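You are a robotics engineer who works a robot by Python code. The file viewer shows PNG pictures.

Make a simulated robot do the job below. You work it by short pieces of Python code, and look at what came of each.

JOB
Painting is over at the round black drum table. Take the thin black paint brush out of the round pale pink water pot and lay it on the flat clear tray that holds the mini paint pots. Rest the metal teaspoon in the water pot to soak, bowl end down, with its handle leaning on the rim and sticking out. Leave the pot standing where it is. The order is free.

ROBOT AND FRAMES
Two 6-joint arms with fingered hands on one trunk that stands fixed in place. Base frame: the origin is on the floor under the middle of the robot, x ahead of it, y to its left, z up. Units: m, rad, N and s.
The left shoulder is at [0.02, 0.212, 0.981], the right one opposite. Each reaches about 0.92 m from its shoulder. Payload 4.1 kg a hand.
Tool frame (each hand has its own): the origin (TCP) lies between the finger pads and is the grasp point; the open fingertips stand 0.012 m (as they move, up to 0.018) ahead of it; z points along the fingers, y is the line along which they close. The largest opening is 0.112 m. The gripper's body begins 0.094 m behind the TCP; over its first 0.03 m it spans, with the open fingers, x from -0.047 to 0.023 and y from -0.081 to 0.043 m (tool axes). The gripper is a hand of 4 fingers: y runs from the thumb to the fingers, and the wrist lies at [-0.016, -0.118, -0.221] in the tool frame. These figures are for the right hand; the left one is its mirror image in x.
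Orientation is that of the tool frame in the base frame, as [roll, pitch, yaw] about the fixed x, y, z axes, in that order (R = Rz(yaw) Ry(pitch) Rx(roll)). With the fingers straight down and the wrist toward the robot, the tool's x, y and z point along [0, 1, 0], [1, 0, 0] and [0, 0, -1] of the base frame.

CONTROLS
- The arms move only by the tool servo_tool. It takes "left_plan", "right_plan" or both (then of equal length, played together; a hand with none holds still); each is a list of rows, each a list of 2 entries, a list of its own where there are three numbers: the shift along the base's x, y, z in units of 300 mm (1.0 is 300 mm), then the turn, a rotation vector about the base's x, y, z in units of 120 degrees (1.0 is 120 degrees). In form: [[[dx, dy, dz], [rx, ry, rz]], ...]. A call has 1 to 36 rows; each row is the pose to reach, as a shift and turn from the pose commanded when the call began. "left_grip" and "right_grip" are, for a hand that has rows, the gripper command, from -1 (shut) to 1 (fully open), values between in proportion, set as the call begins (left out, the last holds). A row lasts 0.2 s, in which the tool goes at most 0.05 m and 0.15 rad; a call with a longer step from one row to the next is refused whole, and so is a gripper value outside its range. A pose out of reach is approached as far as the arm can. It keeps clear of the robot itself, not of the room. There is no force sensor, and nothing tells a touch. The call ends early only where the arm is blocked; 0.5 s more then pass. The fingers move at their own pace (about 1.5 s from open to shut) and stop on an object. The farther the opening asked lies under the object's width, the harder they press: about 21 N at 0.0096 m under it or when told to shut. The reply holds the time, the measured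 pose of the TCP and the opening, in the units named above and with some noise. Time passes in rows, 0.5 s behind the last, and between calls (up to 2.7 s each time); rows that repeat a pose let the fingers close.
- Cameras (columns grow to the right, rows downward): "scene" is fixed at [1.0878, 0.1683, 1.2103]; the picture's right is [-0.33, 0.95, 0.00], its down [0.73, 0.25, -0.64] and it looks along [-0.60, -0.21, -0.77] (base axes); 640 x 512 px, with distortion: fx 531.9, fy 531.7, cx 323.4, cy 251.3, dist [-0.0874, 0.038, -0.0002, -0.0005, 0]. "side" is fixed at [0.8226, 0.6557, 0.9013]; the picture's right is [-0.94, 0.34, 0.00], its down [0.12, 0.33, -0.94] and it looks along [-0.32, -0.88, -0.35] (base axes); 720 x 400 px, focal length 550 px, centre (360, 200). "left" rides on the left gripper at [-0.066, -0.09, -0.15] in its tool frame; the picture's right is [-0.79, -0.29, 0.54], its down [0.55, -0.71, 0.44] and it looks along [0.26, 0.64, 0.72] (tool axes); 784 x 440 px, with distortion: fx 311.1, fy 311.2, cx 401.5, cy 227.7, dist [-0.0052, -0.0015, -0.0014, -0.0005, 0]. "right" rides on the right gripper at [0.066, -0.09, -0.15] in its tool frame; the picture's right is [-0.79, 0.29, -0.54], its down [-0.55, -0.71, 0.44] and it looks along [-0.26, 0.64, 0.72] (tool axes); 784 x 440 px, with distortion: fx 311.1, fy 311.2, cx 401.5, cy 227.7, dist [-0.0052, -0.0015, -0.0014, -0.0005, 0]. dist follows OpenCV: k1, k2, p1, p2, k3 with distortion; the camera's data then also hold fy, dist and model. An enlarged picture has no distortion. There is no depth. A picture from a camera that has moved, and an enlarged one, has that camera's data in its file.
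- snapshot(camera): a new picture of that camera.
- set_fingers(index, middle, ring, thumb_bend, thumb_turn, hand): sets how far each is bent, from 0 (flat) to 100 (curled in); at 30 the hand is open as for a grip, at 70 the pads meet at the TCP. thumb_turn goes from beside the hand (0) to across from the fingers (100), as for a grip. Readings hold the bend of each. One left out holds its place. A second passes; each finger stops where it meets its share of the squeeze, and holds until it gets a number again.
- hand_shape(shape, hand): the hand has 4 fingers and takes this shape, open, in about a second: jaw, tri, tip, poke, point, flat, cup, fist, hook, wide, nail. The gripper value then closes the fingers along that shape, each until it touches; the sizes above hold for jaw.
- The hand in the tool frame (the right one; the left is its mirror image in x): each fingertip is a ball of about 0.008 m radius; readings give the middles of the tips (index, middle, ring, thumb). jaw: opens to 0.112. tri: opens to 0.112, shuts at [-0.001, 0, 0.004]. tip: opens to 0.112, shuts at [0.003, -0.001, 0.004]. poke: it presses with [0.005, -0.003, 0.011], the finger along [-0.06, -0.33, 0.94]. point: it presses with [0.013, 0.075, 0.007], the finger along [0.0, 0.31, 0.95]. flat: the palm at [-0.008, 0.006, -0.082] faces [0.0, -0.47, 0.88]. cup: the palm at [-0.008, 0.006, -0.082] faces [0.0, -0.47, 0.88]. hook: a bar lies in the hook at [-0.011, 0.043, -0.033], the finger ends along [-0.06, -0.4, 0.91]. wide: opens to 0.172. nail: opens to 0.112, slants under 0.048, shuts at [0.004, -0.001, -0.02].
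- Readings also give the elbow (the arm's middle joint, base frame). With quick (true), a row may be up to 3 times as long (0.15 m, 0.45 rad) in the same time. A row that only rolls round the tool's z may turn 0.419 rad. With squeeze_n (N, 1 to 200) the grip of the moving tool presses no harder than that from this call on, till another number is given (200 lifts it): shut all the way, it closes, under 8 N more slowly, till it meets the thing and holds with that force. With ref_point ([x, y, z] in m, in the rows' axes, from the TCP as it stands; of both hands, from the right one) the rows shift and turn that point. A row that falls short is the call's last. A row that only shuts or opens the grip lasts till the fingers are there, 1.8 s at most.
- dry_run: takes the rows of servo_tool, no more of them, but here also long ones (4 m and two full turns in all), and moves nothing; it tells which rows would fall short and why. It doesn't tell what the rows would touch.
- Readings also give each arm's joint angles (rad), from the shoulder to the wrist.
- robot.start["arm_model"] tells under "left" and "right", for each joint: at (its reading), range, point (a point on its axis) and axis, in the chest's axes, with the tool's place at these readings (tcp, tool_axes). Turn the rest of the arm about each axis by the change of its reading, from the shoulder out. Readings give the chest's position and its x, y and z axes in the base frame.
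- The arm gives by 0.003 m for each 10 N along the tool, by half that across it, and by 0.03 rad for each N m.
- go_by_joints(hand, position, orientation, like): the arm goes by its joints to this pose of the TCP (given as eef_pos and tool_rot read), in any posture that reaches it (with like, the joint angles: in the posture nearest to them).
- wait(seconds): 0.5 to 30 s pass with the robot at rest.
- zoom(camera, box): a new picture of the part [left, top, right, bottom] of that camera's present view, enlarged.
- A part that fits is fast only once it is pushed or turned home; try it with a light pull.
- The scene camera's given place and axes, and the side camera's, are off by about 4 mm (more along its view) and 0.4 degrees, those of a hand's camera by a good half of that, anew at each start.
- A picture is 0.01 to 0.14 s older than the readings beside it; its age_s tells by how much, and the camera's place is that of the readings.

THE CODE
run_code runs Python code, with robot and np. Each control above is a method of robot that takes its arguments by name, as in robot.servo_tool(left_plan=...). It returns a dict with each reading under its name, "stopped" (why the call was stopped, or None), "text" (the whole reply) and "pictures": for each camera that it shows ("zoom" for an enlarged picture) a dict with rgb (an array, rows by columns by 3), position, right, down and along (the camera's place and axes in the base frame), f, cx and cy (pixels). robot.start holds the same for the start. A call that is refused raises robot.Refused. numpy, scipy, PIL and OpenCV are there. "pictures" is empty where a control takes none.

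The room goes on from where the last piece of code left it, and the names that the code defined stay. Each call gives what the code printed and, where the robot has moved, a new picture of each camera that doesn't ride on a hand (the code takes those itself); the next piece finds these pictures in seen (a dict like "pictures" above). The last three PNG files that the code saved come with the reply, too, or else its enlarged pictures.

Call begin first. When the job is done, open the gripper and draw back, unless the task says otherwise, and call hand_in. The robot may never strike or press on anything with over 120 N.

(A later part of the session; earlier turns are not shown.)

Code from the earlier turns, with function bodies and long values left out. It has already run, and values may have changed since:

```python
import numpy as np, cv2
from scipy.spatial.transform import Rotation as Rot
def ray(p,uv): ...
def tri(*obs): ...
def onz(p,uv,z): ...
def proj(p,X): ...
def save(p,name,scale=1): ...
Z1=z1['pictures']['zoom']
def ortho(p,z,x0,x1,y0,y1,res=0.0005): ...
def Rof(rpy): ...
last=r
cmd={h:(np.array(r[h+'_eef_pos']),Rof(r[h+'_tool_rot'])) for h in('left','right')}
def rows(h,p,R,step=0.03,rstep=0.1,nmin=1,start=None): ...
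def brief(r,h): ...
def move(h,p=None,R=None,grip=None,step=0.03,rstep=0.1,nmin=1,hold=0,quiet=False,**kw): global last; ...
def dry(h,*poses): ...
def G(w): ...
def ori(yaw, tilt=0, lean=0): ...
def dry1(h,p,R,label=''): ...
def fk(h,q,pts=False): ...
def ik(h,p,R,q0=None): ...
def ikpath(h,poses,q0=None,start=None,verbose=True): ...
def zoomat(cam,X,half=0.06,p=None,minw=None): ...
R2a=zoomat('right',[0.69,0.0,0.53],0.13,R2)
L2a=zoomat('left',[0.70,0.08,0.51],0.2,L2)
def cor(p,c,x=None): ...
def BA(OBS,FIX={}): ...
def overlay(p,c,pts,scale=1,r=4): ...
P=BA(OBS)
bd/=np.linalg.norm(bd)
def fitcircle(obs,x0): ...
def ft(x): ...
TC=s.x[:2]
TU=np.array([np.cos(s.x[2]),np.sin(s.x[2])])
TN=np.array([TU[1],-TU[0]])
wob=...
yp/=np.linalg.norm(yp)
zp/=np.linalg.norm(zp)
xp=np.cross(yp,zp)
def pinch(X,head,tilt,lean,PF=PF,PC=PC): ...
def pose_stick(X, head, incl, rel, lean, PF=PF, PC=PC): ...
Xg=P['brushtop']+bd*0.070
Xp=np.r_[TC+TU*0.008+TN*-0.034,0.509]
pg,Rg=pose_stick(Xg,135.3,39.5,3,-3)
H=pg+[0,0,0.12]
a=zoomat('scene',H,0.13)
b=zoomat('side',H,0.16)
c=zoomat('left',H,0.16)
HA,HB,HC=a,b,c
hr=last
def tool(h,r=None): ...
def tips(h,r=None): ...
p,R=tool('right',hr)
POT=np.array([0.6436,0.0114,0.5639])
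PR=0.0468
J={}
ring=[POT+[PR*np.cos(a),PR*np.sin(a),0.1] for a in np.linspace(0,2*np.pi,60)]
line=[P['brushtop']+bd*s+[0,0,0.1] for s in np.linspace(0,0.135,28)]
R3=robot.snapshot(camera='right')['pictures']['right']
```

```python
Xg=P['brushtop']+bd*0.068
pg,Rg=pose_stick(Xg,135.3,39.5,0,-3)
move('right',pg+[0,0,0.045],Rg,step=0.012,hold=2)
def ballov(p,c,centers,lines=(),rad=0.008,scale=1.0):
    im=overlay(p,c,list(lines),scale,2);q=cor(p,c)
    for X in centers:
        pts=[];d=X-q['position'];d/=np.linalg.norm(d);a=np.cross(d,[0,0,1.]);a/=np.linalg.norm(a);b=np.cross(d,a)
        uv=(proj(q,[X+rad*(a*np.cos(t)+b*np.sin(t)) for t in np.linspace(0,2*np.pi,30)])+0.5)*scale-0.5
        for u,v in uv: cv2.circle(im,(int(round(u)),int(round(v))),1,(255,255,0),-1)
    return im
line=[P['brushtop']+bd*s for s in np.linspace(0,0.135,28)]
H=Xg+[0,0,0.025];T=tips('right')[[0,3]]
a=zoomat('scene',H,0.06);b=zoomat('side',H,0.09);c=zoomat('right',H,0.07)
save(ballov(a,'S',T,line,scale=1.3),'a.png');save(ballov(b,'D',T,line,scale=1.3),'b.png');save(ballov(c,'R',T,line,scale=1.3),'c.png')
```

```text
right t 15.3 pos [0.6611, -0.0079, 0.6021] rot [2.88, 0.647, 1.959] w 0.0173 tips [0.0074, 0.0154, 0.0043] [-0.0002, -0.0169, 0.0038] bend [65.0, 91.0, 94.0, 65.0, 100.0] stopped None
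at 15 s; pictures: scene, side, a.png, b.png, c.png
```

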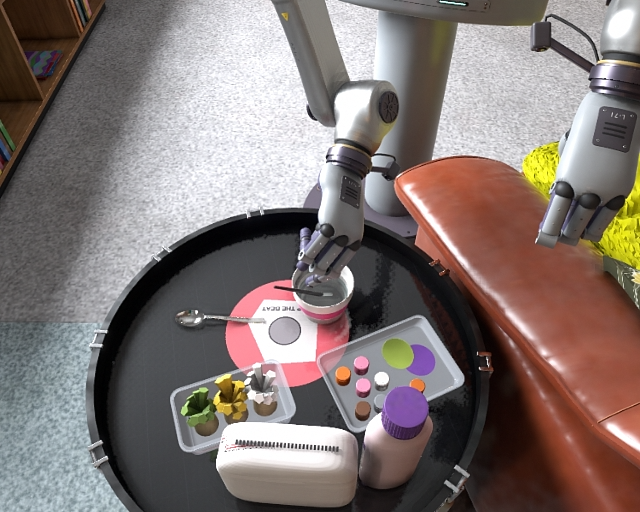

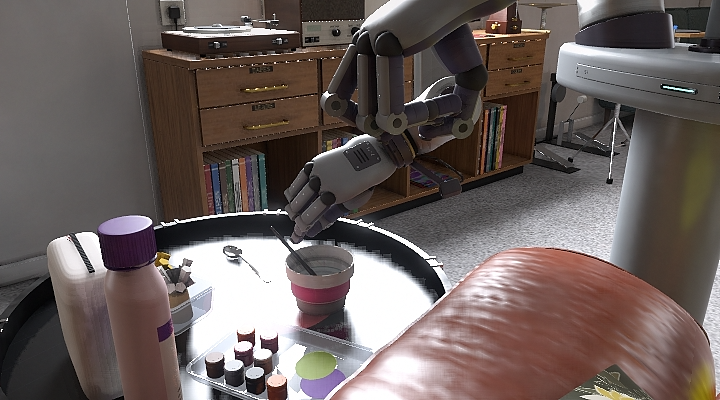

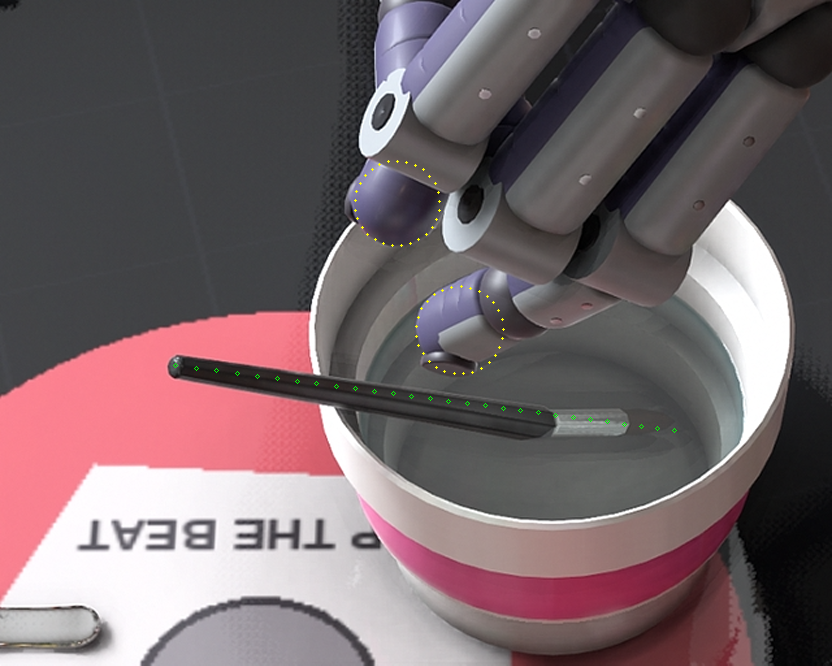

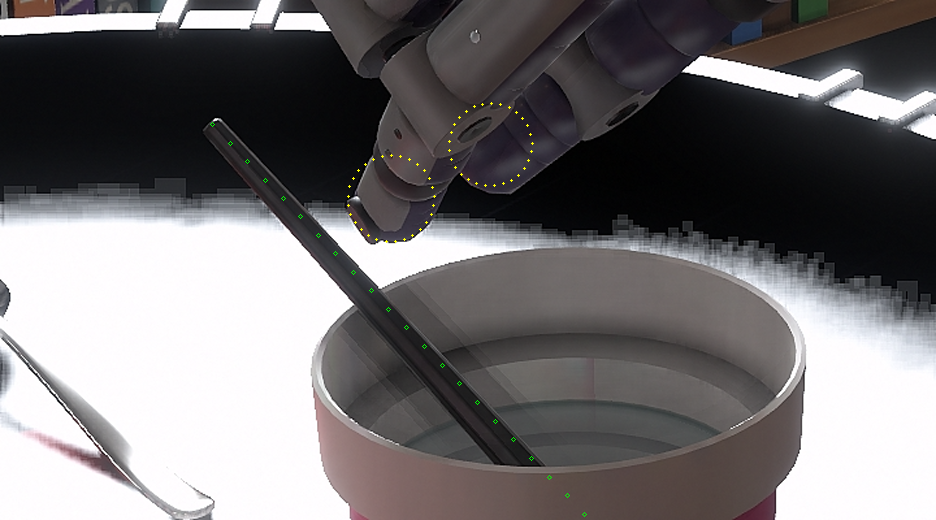

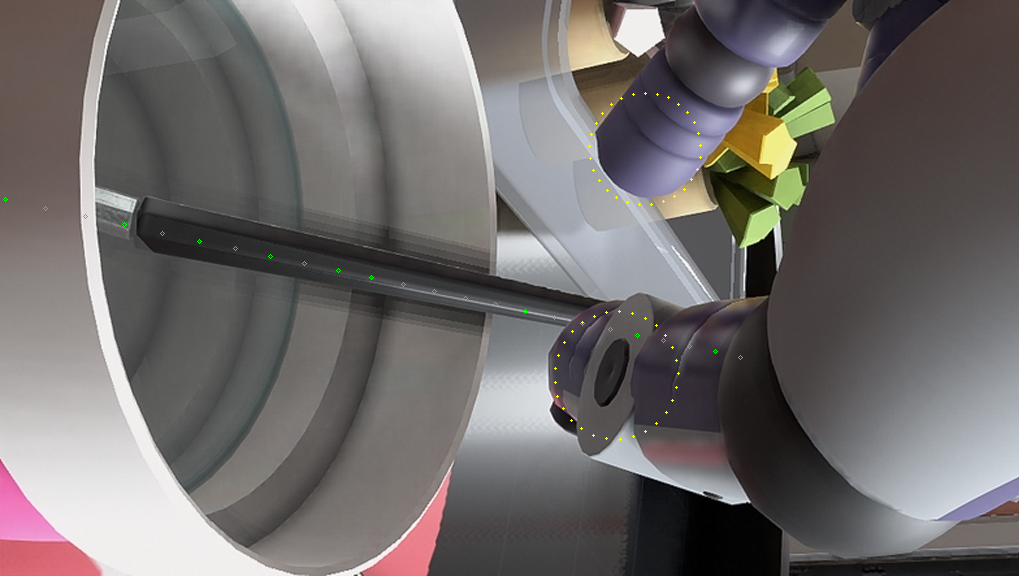

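```python
def go(h,p=None,R=None,**kw):
    # aim from the measured pose, so that standing offsets are taken out
    p=cmd[h][0] if p is None else p; R=cmd[h][1] if R is None else R
    cmd[h]=tool(h)
    return move(h,p,R,**kw)
Xg=P['brushtop']+bd*0.068+[0,0,-0.0015]
pg,Rg=pose_stick(Xg,135.3,39.5,0,-3);print(pg,Rot.from_matrix(Rg).as_euler('xyz'))
go('right',pg+[0,0,0.015],Rg,step=0.008,hold=1)
go('right',pg,Rg,step=0.005,hold=2)
def look3(H,lines=(),h='right',half=(0.06,0.09,0.07),cams=('scene','side','right'),balls=True):
    T=tips(h)[[0,3]] if balls else [];out={}
    for cam,hf,n in zip(cams,half,'abc'):
        z=zoomat(cam,H,hf);c={'scene':'S','side':'D','right':'R','left':'L'}[cam];out[c]=z
        save(ballov(z,c,T,lines,scale=1.3),n+'.png')
    return out
print(tips('right'))
V=look3(Xg,line)
```

```text
[ 0.6609 -0.0066  0.5573] [2.8802 0.6456 1.9552]
right t 16.4 pos [0.661, -0.0051, 0.5749] rot [2.88, 0.647, 1.959] w 0.0173 tips [0.0074, 0.0154, 0.0043] [-0.0002, -0.0169, 0.0038] bend [65.0, 91.0, 94.0, 65.0, 100.0] stopped None
right t 18.1 pos [0.6596, -0.0056, 0.5577] rot [2.881, 0.65, 1.948] w 0.0177 tips [0.0074, 0.0154, 0.0043] [0.0001, -0.0168, 0.0033] bend [65.0, 91.0, 94.0, 64.0, 100.0] stopped None
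[[ 0.6723  0.0057  0.5531]
 [ 0.6329 -0.0055  0.5878]
 [ 0.6293 -0.0163  0.6048]
 [ 0.6469 -0.0154  0.5517]]
at 18 s; pictures: scene, side, a.png, b.png, c.png
```

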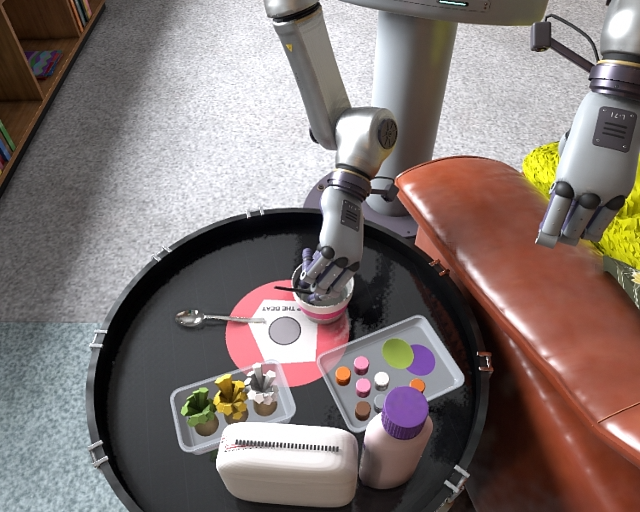

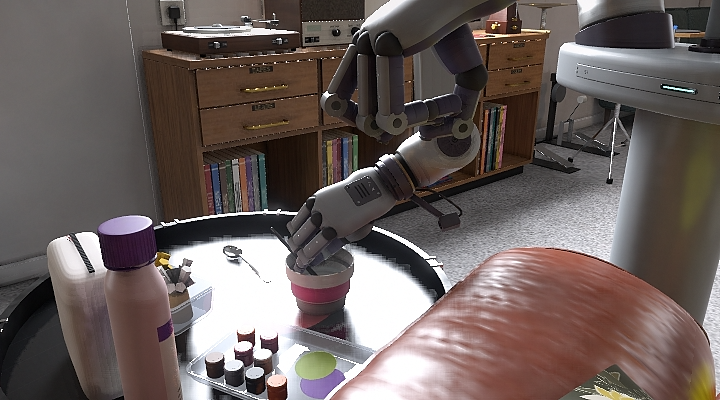

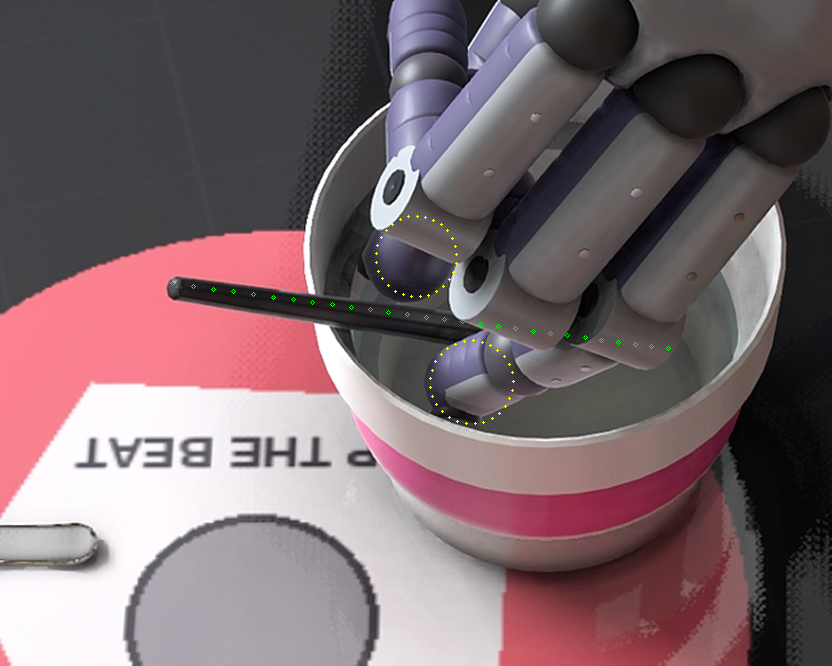

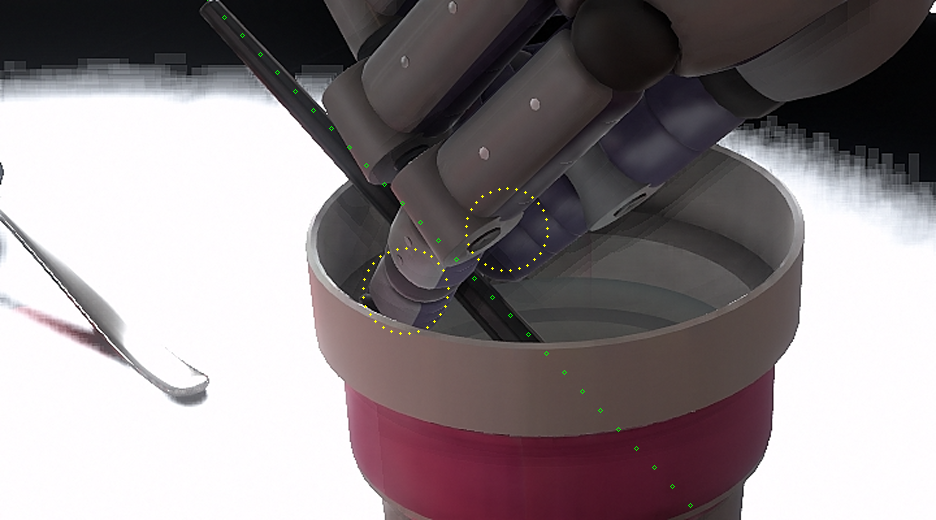

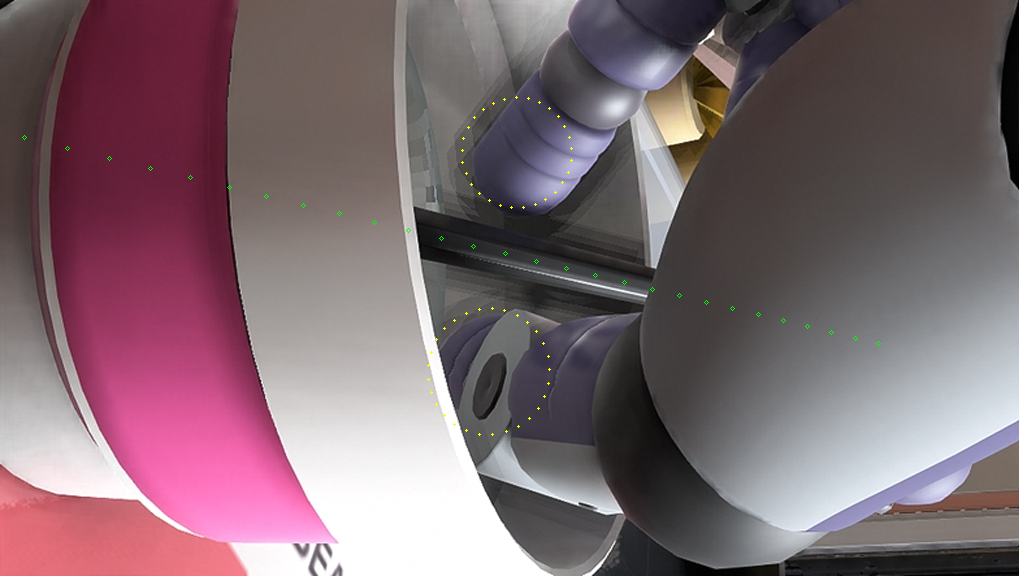

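```python
p,R=tool('right');cmd['right']=(p,R)
move('right',p+[0,0,-0.0015],R,hold=1)
move('right',grip=-1,hold=9,squeeze_n=5)
print(tips('right'))
V=look3(Xg,line)
```

```text
right t 18.6 pos [0.6605, -0.0062, 0.555] rot [2.881, 0.65, 1.948] w 0.018 tips [0.0074, 0.0154, 0.0043] [0.0001, -0.0168, 0.0033] bend [65.0, 91.0, 94.0, 64.0, 100.0] stopped None
right t 21.7 pos [0.6605, -0.0066, 0.5546] rot [2.878, 0.649, 1.947] w 0.0002 tips [0.0059, 0.0035, 0.0037] [0.0007, -0.0069, 0.0034] bend [71.0, 95.0, 100.0, 70.0, 100.0] stopped None
[[ 0.6634 -0.0021  0.5489]
 [ 0.6291 -0.0046  0.5905]
 [ 0.6214 -0.0117  0.6136]
 [ 0.6561 -0.0111  0.5501]]
at 22 s; pictures: scene, side, a.png, b.png, c.png
```

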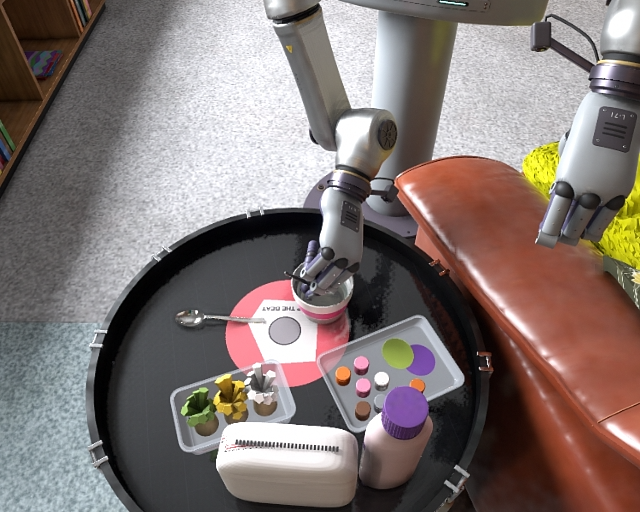

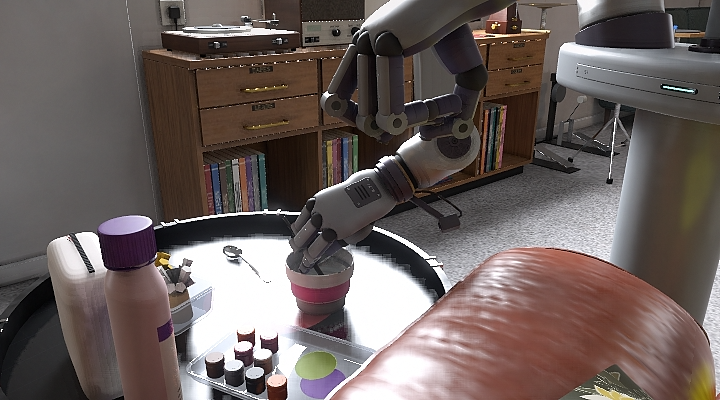

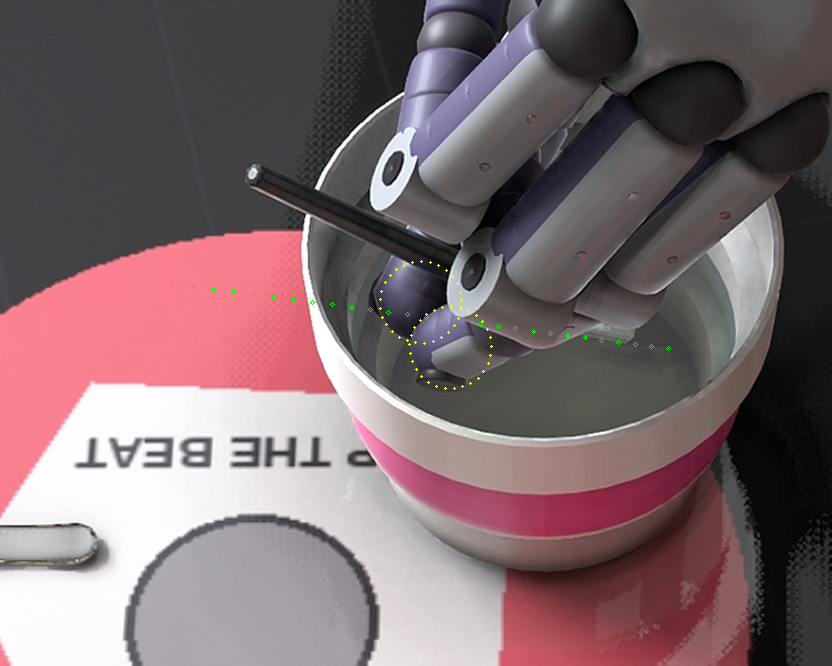

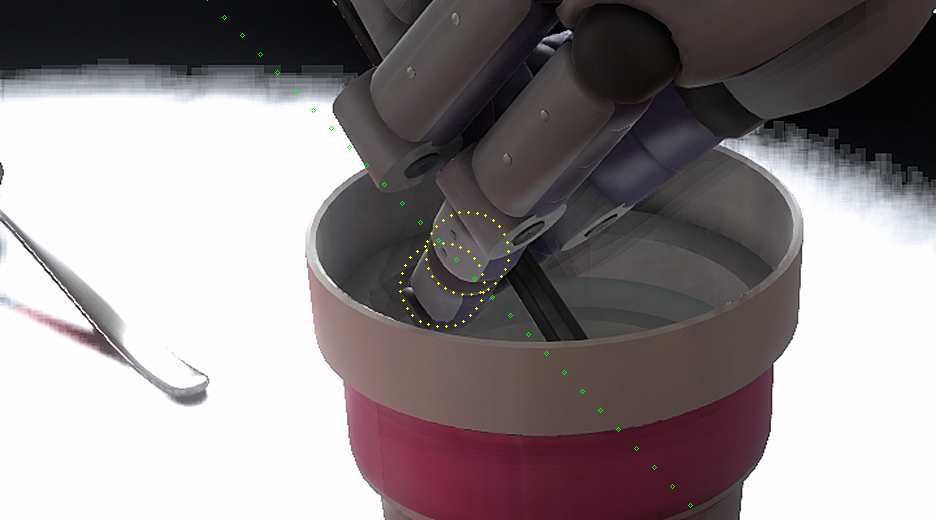

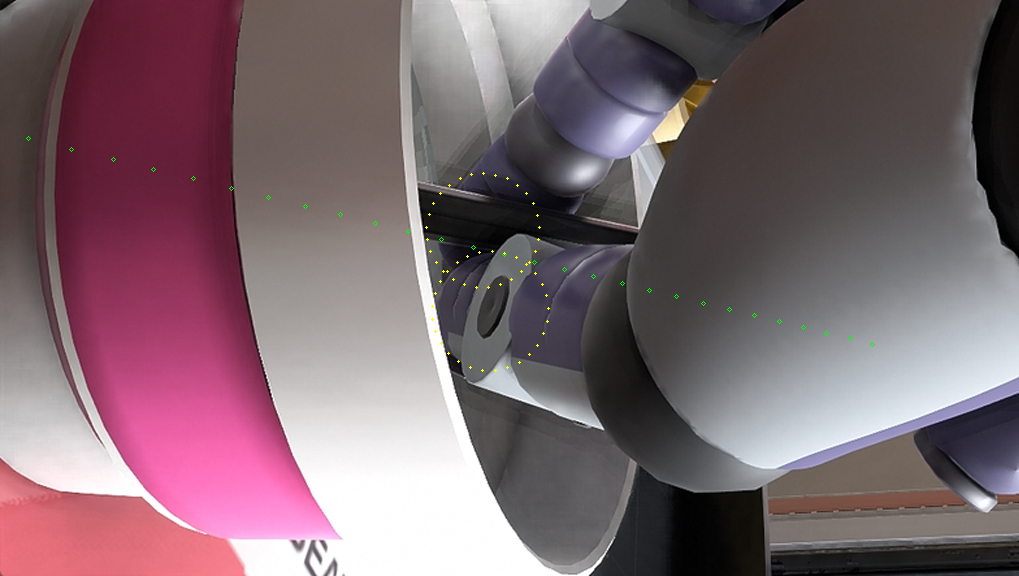

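```python
H=Xg+[0,0,0.02]
a=zoomat('scene',H,0.055);b=zoomat('side',H+[0,0,0.02],0.09);c=zoomat('right',Xg,0.03)
def bright(im,g=0.6): return (255*(np.asarray(im)/255.)**g).astype(np.uint8)
save(bright(a['rgb']),'a.png',1.3);save(bright(b['rgb']),'b.png',1.3);save(bright(c['rgb']),'c.png',1.3)
print(last['text'])
```

```text
t: 21.7
left_eef_pos: [0.6437, 0.2784, 0.7812]
left_tool_rot: [-3.13, 0.014, 1.561]
left_grip_width: 0.0196
left_shape: nail
left_bend: [74.0, 91.0, 94.0, 50.0, 100.0]
left_fingertips: [[-0.0079, 0.0169, -0.0188], [0.0111, -0.0163, -0.0345], [0.0271, -0.0209, -0.0445], [-0.0001, -0.0176, -0.0209]]
left_joint angles: [0.248, 0.81, 0.0, 1.464, 2.587, -0.202, -3.002]
left_elbow: [0.3056, 0.3594, 1.1703]
right_eef_pos: [0.6605, -0.0066, 0.5546]
right_tool_rot: [2.878, 0.649, 1.947]
right_grip_width: 0.0002
right_shape: tip
right_bend: [71.0, 95.0, 100.0, 70.0, 100.0]
right_fingertips: [[0.0059, 0.0035, 0.0037], [-0.011, -0.0179, -0.0428], [-0.028, -0.0231, -0.061], [0.0007, -0.0069, 0.0034]]
right_joint angles: [-0.154, 1.635, 0.0, 1.407, -2.717, 1.023, 1.939]
right_elbow: [0.3832, -0.1381, 0.9456]
right joints allow a turn about the tool's z of: [1.047, -0.873]
chest position: [0.0001, -0.001, 0.9816]
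chest axes: [[1.0, 0.0, 0.0], [0.0, 1.0, 0.0], [0.0, 0.0, 1.0]]
at 22 s; pictures: a.png, b.png, c.png
```

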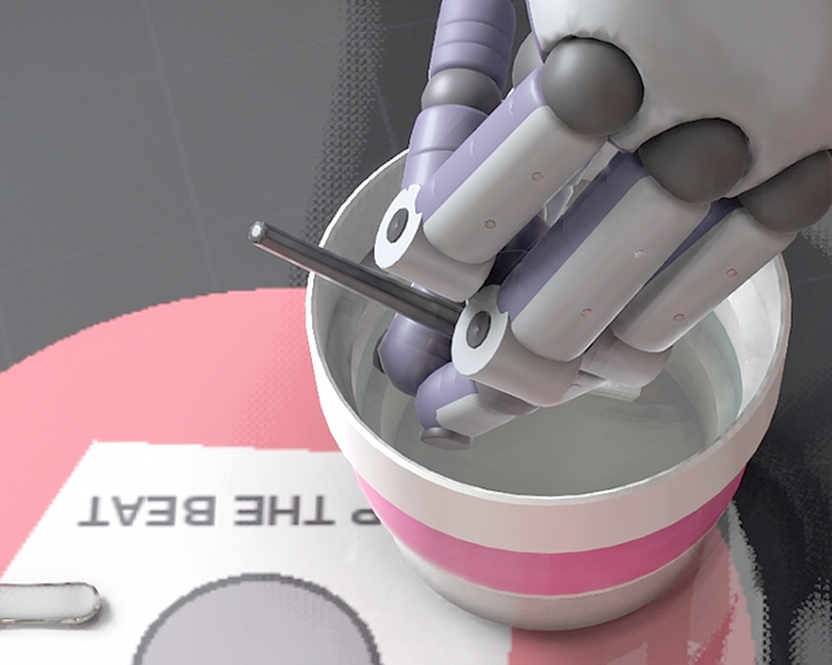

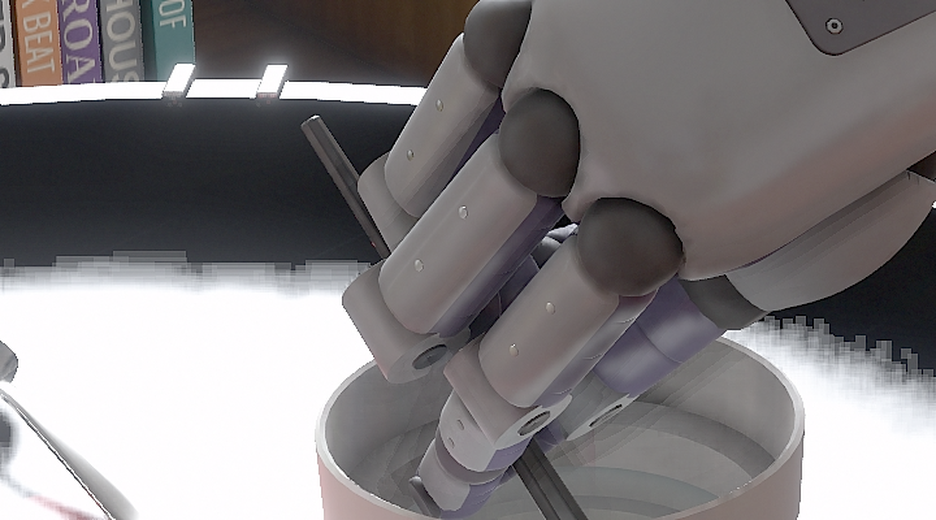

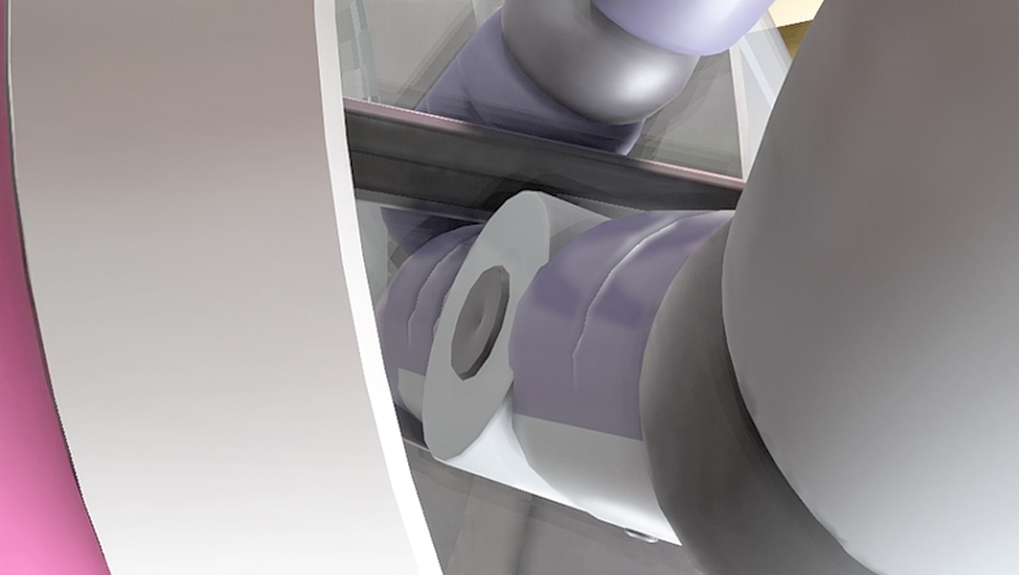

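```python
t0,e=tri((cor(a,'S'),(257/1.3,232/1.3)),(cor(b,'D'),(311/1.3,120/1.3)));p,R=tool('right');print(t0,e,'tool',R.T@(t0-p))
move('right',cmd['right'][0]+[0,0,0.012],step=0.004,hold=2)
H=Xg+[0,0,0.03]
a=zoomat('scene',H,0.065);b=zoomat('side',H+[0,0,0.01],0.11);c=zoomat('right',Xg,0.06)
for z,cc,n in((a,'S','a'),(b,'D','b'),(c,'R','c')):
    z2=dict(z);z2['rgb']=bright(z['rgb']);save(overlay(z2,cc,[t0,t0+[0,0,0.012]],1.3),n+'.png')
```

```text
[ 0.6813 -0.0324  0.614 ] [0.0002, 0.0002] tool [-0.0611  0.0168 -0.0246]
right t 23.1 pos [0.6596, -0.0075, 0.5668] rot [2.878, 0.649, 1.947] w 0.0002 tips [0.0059, 0.0035, 0.0037] [0.0007, -0.0069, 0.0034] bend [71.0, 99.0, 100.0, 70.0, 100.0] stopped None
at 23 s; pictures: scene, side, a.png, b.png, c.png
```

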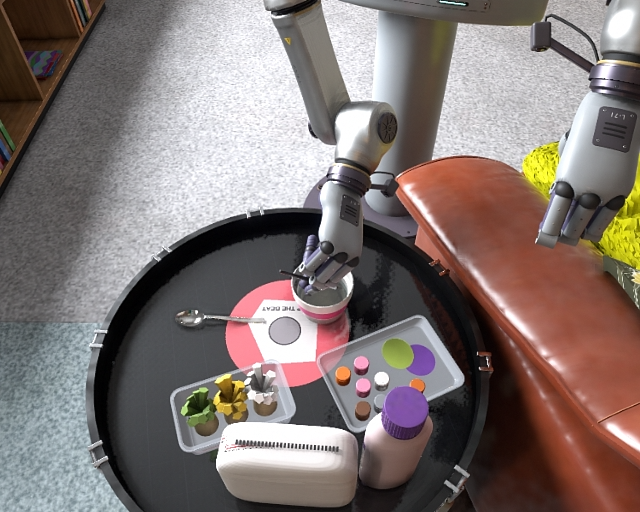

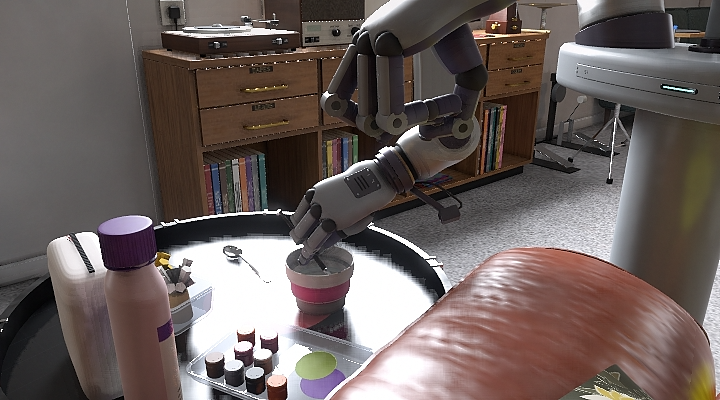

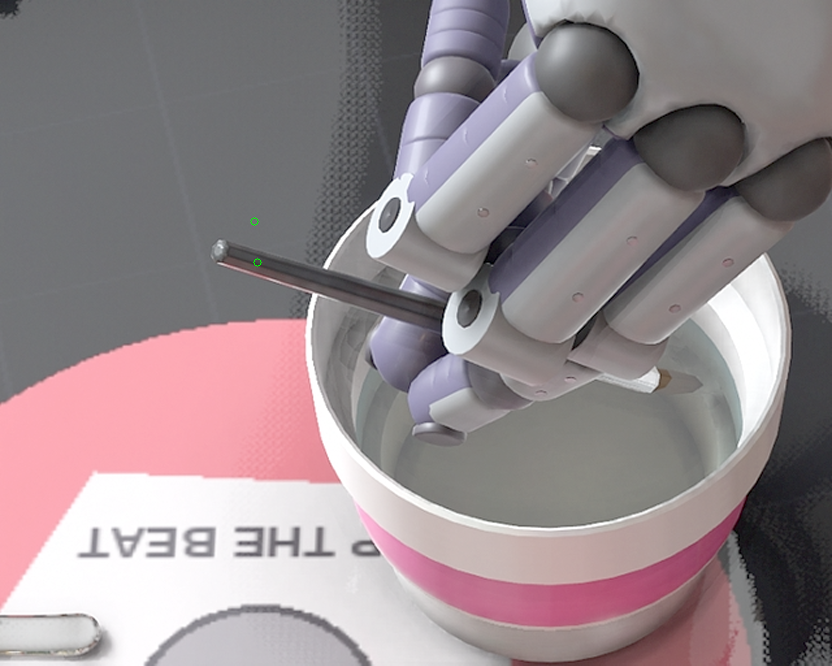

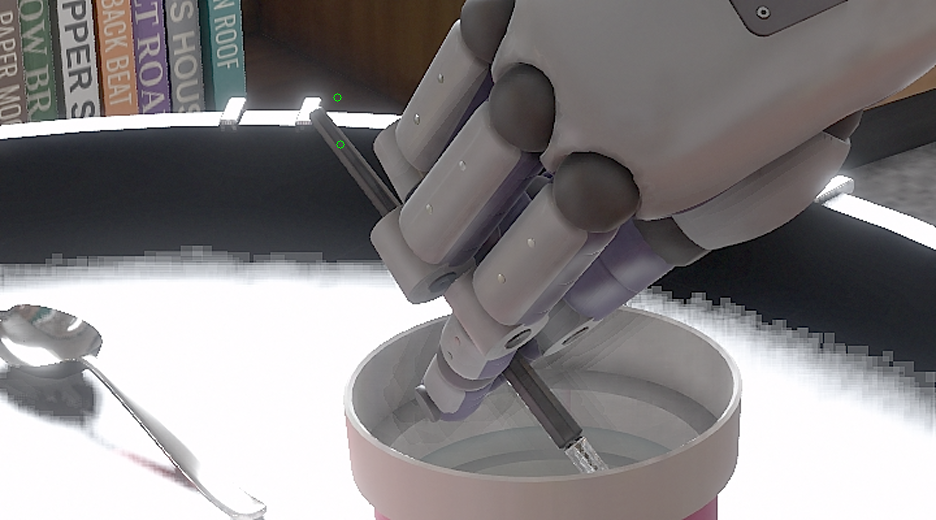

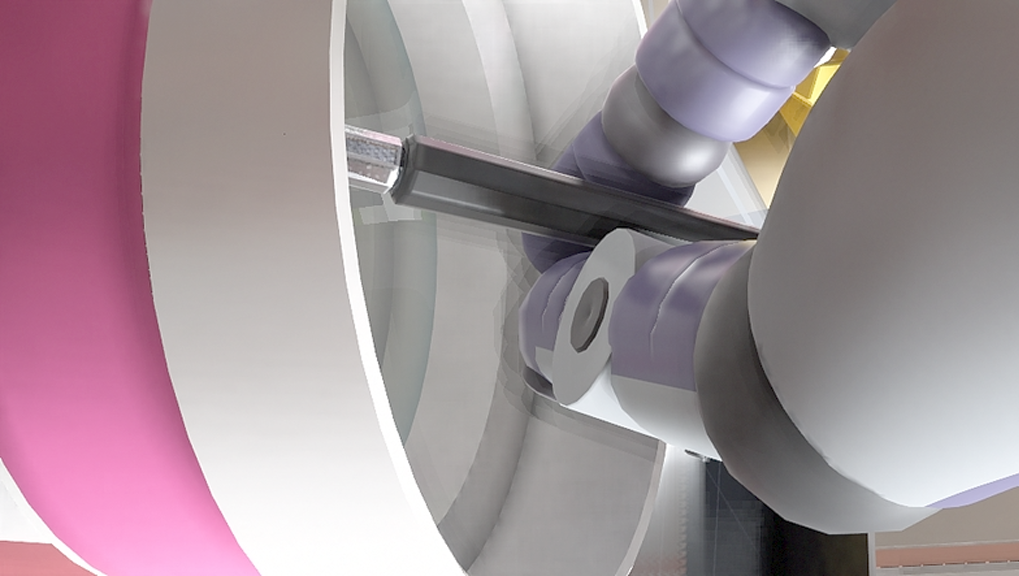

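```python
p,R=tool('right')
t1,e=tri((cor(a,'S'),(219/1.3,251/1.3)),(cor(b,'D'),(316/1.3,113/1.3)));print(t1,e,'tool',R.T@(t1-p))
f1,e=tri((cor(c,'R'),(402/1.3,170/1.3)),(cor(b,'D'),(574/1.3,441/1.3)));print(f1,e,'tool',R.T@(f1-p),np.linalg.norm(f1-t1))
d=(f1-t1)/np.linalg.norm(f1-t1);print('heading',np.degrees(np.arctan2(d[1],d[0])),'incl',np.degrees(np.arcsin(-d[2])),'tip',t1+0.137*d)
c0=c
last=robot.wait(seconds=4);brief(last,'right')
a=zoomat('scene',H,0.065);b=zoomat('side',H+[0,0,0.01],0.11);c=zoomat('right',Xg,0.06)
for z,cc,n in((a,'S','a'),(b,'D','b'),(c,'R','c')):
    z2=dict(z);z2['rgb']=bright(z['rgb']);save(overlay(z2,cc,[t1,f1],1.3),n+'.png')
```

```text
[ 0.6857 -0.0376  0.6205] [0.0001, 0.0001] tool [-0.0624  0.0179 -0.0159]
[0.6385 0.0142 0.5514] [0.0014, 0.0014] tool [ 0.0316 -0.0101 -0.0075] 0.09841740595111581
heading 132.29651221441392 incl 44.56480963980407 tip [0.62   0.0346 0.5243]
right t 27.1 pos [0.6596, -0.0076, 0.5667] rot [2.878, 0.649, 1.947] w 0.0002 tips [0.0059, 0.0035, 0.0037] [0.0007, -0.0069, 0.0034] bend [71.0, 99.0, 100.0, 70.0, 100.0] stopped None
at 27 s; pictures: scene, side, a.png, b.png, c.png
```

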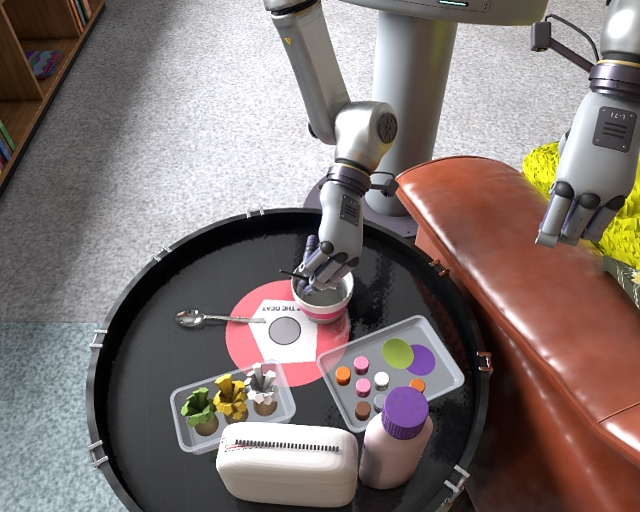

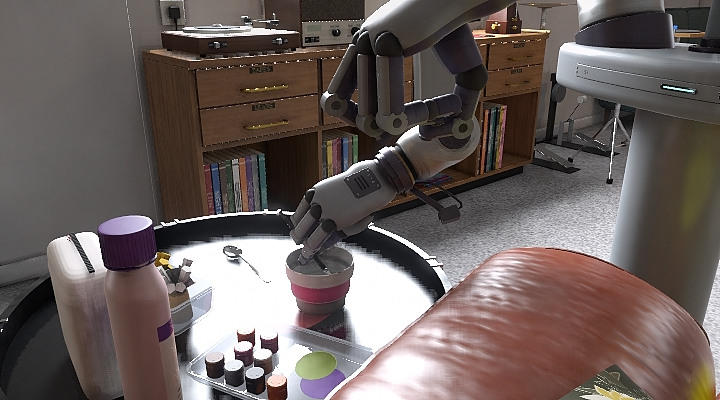

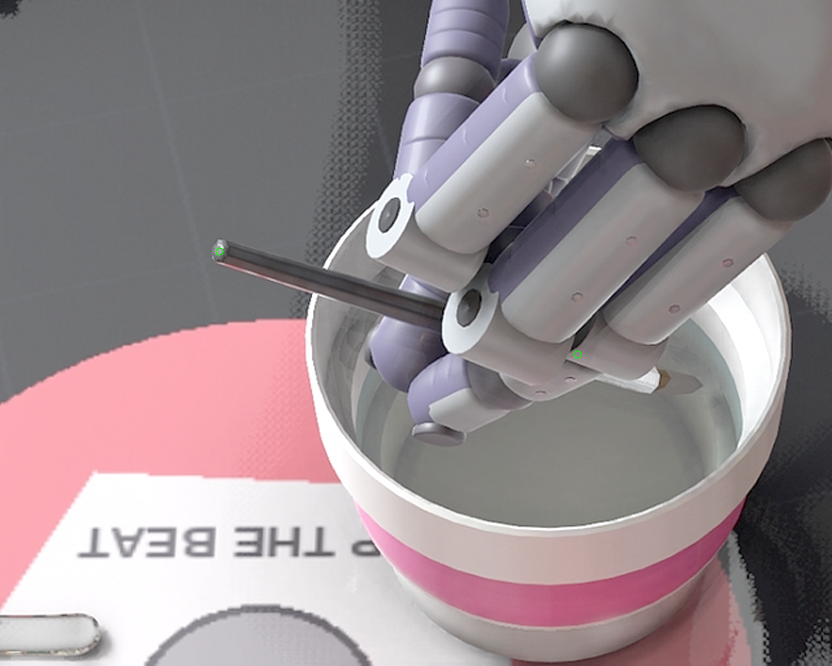

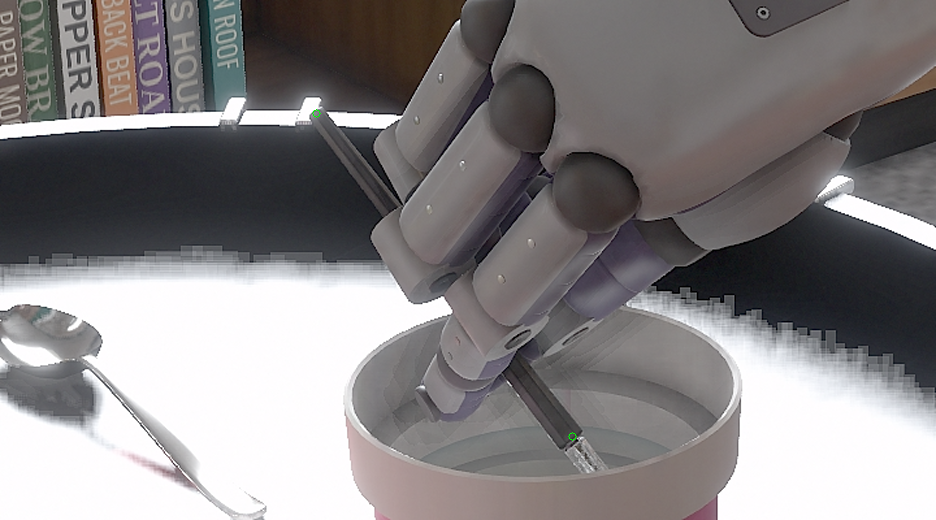

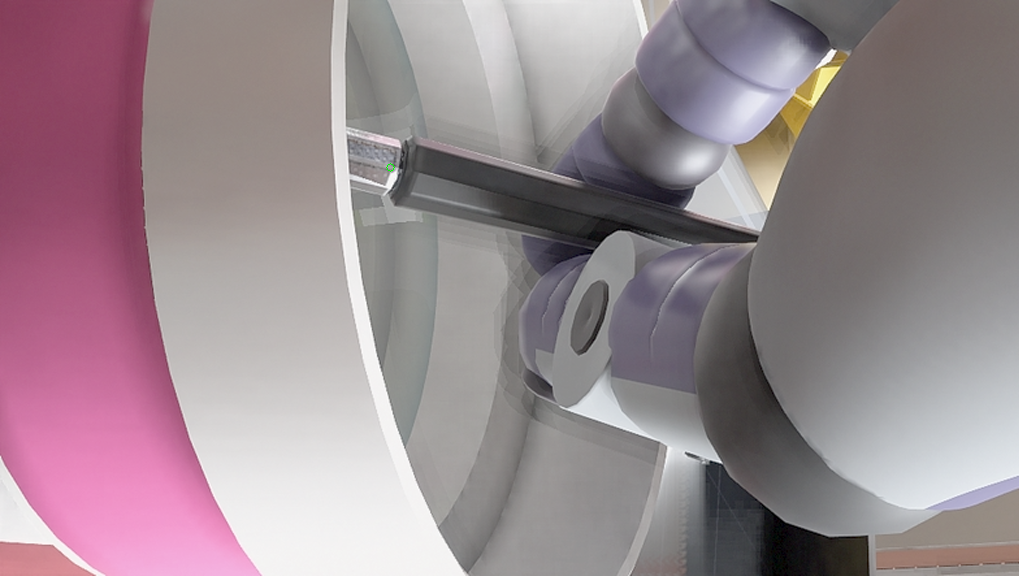

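```python
p0=cmd['right'][0]
move('right',p0+[0.004,-0.004,0.02],step=0.005)
move('right',p0+[0.004,-0.004,0.06],step=0.008,hold=2)
H=Xg+[0,0,0.07]
p,R=tool('right')
TB=np.array([-0.0624,0.0179,-0.0159]);FB=np.array([0.0316,-0.0101,-0.0075])
a=zoomat('scene',H,0.08);b=zoomat('side',H,0.13);c=zoomat('right',H,0.08)
for z,cc,n in((a,'S','a'),(b,'D','b'),(c,'R','c')):
    z2=dict(z);z2['rgb']=bright(z['rgb']);save(overlay(z2,cc,[p+R@TB,p+R@FB],1.3),n+'.png')
```

```text
right t 28.4 pos [0.6638, -0.0112, 0.5881] rot [2.878, 0.649, 1.947] w 0.0002 tips [0.0059, 0.0035, 0.0037] [0.0007, -0.0069, 0.0034] bend [71.0, 99.0, 100.0, 70.0, 100.0] stopped None
right t 30.1 pos [0.6649, -0.0089, 0.6269] rot [2.878, 0.649, 1.947] w 0.0002 tips [0.0059, 0.0035, 0.0037] [0.0007, -0.0069, 0.0034] bend [71.0, 99.0, 100.0, 70.0, 100.0] stopped None
at 30 s; pictures: scene, side, a.png, b.png, c.png
```

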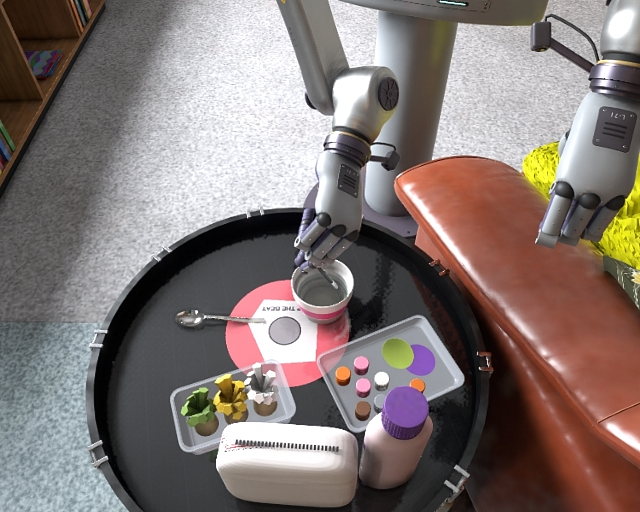

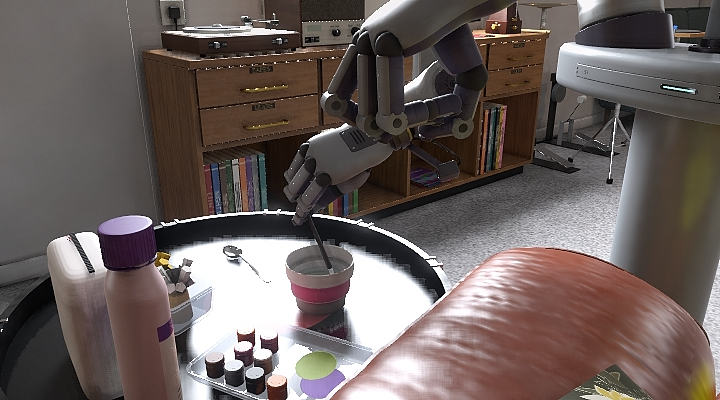

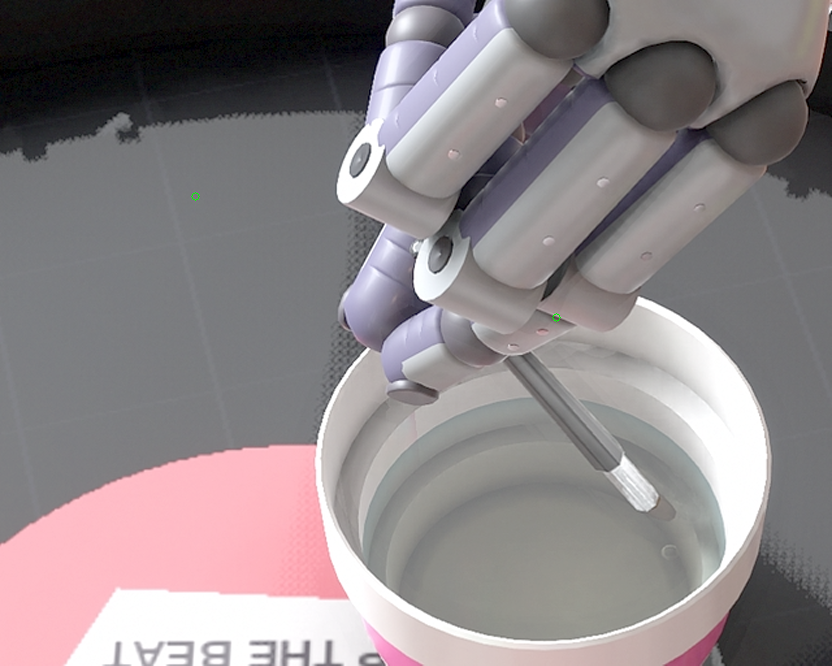

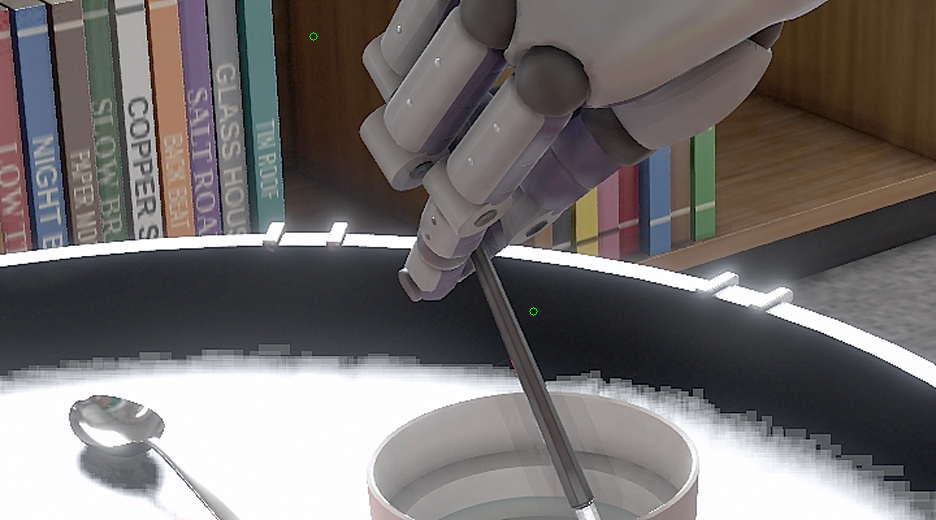

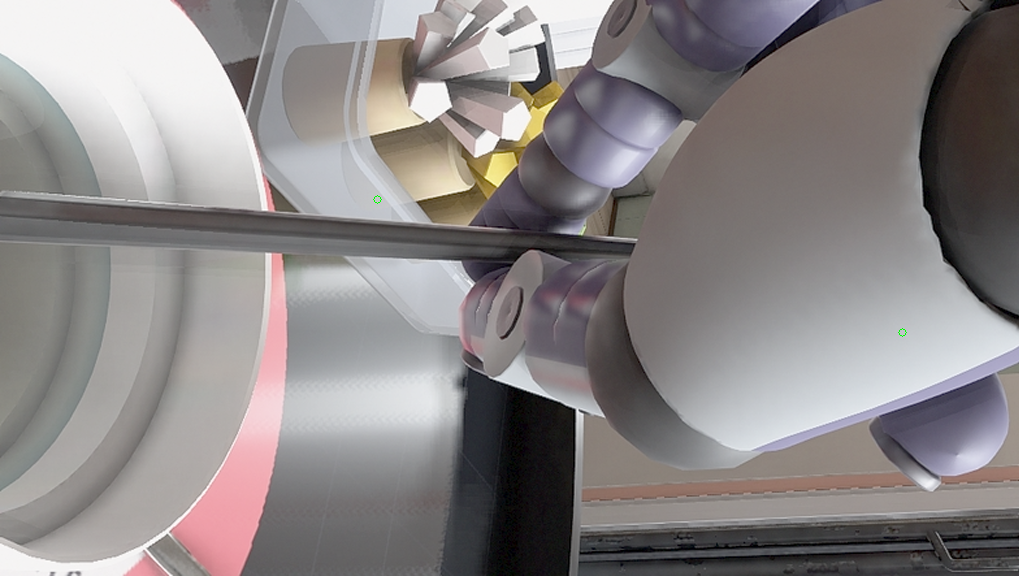

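```python
p,R=tool('right')
f1,e=tri((cor(a,'S'),(614/1.3,462/1.3)),(cor(b,'D'),(582/1.3,505/1.3)));print('ferrule',f1,e,R.T@(f1-p))
VT=np.array([0.003,-0.0015,-0.010]);Vw=p+R@VT
d=(f1-Vw)/np.linalg.norm(f1-Vw);print('V',Vw,'dist',np.linalg.norm(f1-Vw),'heading',np.degrees(np.arctan2(d[1],d[0])),'incl',np.degrees(np.arcsin(-d[2])),'tip',f1+0.037*d,'top',f1-0.100*d)
sV=0.100-np.linalg.norm(f1-Vw);print('s at V',sV)
Vt=P['brushtop']+bd*sV+[0,0,0.004];print(Vt,Vt-R@VT)
ikpath('right',[(Vt-R@VT,R)])
```

```text
ferrule [0.6336 0.0223 0.5544] [0.0001, 0.0001] [ 0.0761 -0.0258  0.0276]
V [ 0.6582 -0.003   0.6325] dist 0.08570372628056001 heading 134.31826327618626 incl 65.70730556691666 tip [0.6229 0.0332 0.5206] top [ 0.6623 -0.0072  0.6455]
s at V 0.014296273719439992
[ 0.6904 -0.0349  0.592 ] [ 0.6971 -0.0408  0.5864]
   right [ 0.697 -0.041  0.586] q [-0.1   1.55  1.38 -2.75  0.92  1.9 ] err 0.0000 worst 0.0000 maxstep 0.11
at 30 s; pictures: none, as the robot has not moved
```

```python
def path(h,poses,grip=None,hold=0,quiet=False,**kw):
    global last
    p0,R0=cmd[h]
    pl=[[list((np.array(p)-p0)/0.3),list(Rot.from_matrix(R@R0.T).as_rotvec()/np.radians(120))] for p,R in poses]
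    pl=pl+[pl[-1]]*hold
    a={h+'_plan':pl}
    if grip is not None:a[h+'_grip']=grip
    r=robot.servo_tool(**a,**kw);last=r
    m=np.array(r[h+'_eef_pos'])
    if r['stopped'] or np.linalg.norm(m-poses[-1][0])>0.008: print('!!',r['text']);cmd[h]=tool(h)
    else: cmd[h]=(np.array(poses[-1][0],float),poses[-1][1])
    if not quiet: brief(r,h)
    return r
cmd['right']=tool('right');p,R=cmd['right']
tipw=f1+0.037*d
v0=Vw-tipw;v1=Vt-tipw
ps=[]
for k in np.linspace(0,1,15)[1:]:
    v=v0*(1-k)+v1*k;L=np.linalg.norm(v0)*(1-k)+np.linalg.norm(v1)*k-0.005*np.sin(np.pi*k)
    ps.append((tipw+v/np.linalg.norm(v)*L-R@VT,R))
path('right',ps,hold=2)
V=look3(np.array([0.67,-0.015,0.575]),line,half=(0.08,0.12,0.10))
```

```text
right t 33.4 pos [0.6968, -0.042, 0.586] rot [2.878, 0.642, 1.947] w 0.0002 tips [0.0059, 0.0035, 0.0037] [0.0007, -0.0069, 0.0034] bend [71.0, 99.0, 100.0, 70.0, 100.0] stopped None
at 33 s; pictures: scene, side, a.png, b.png, c.png
```

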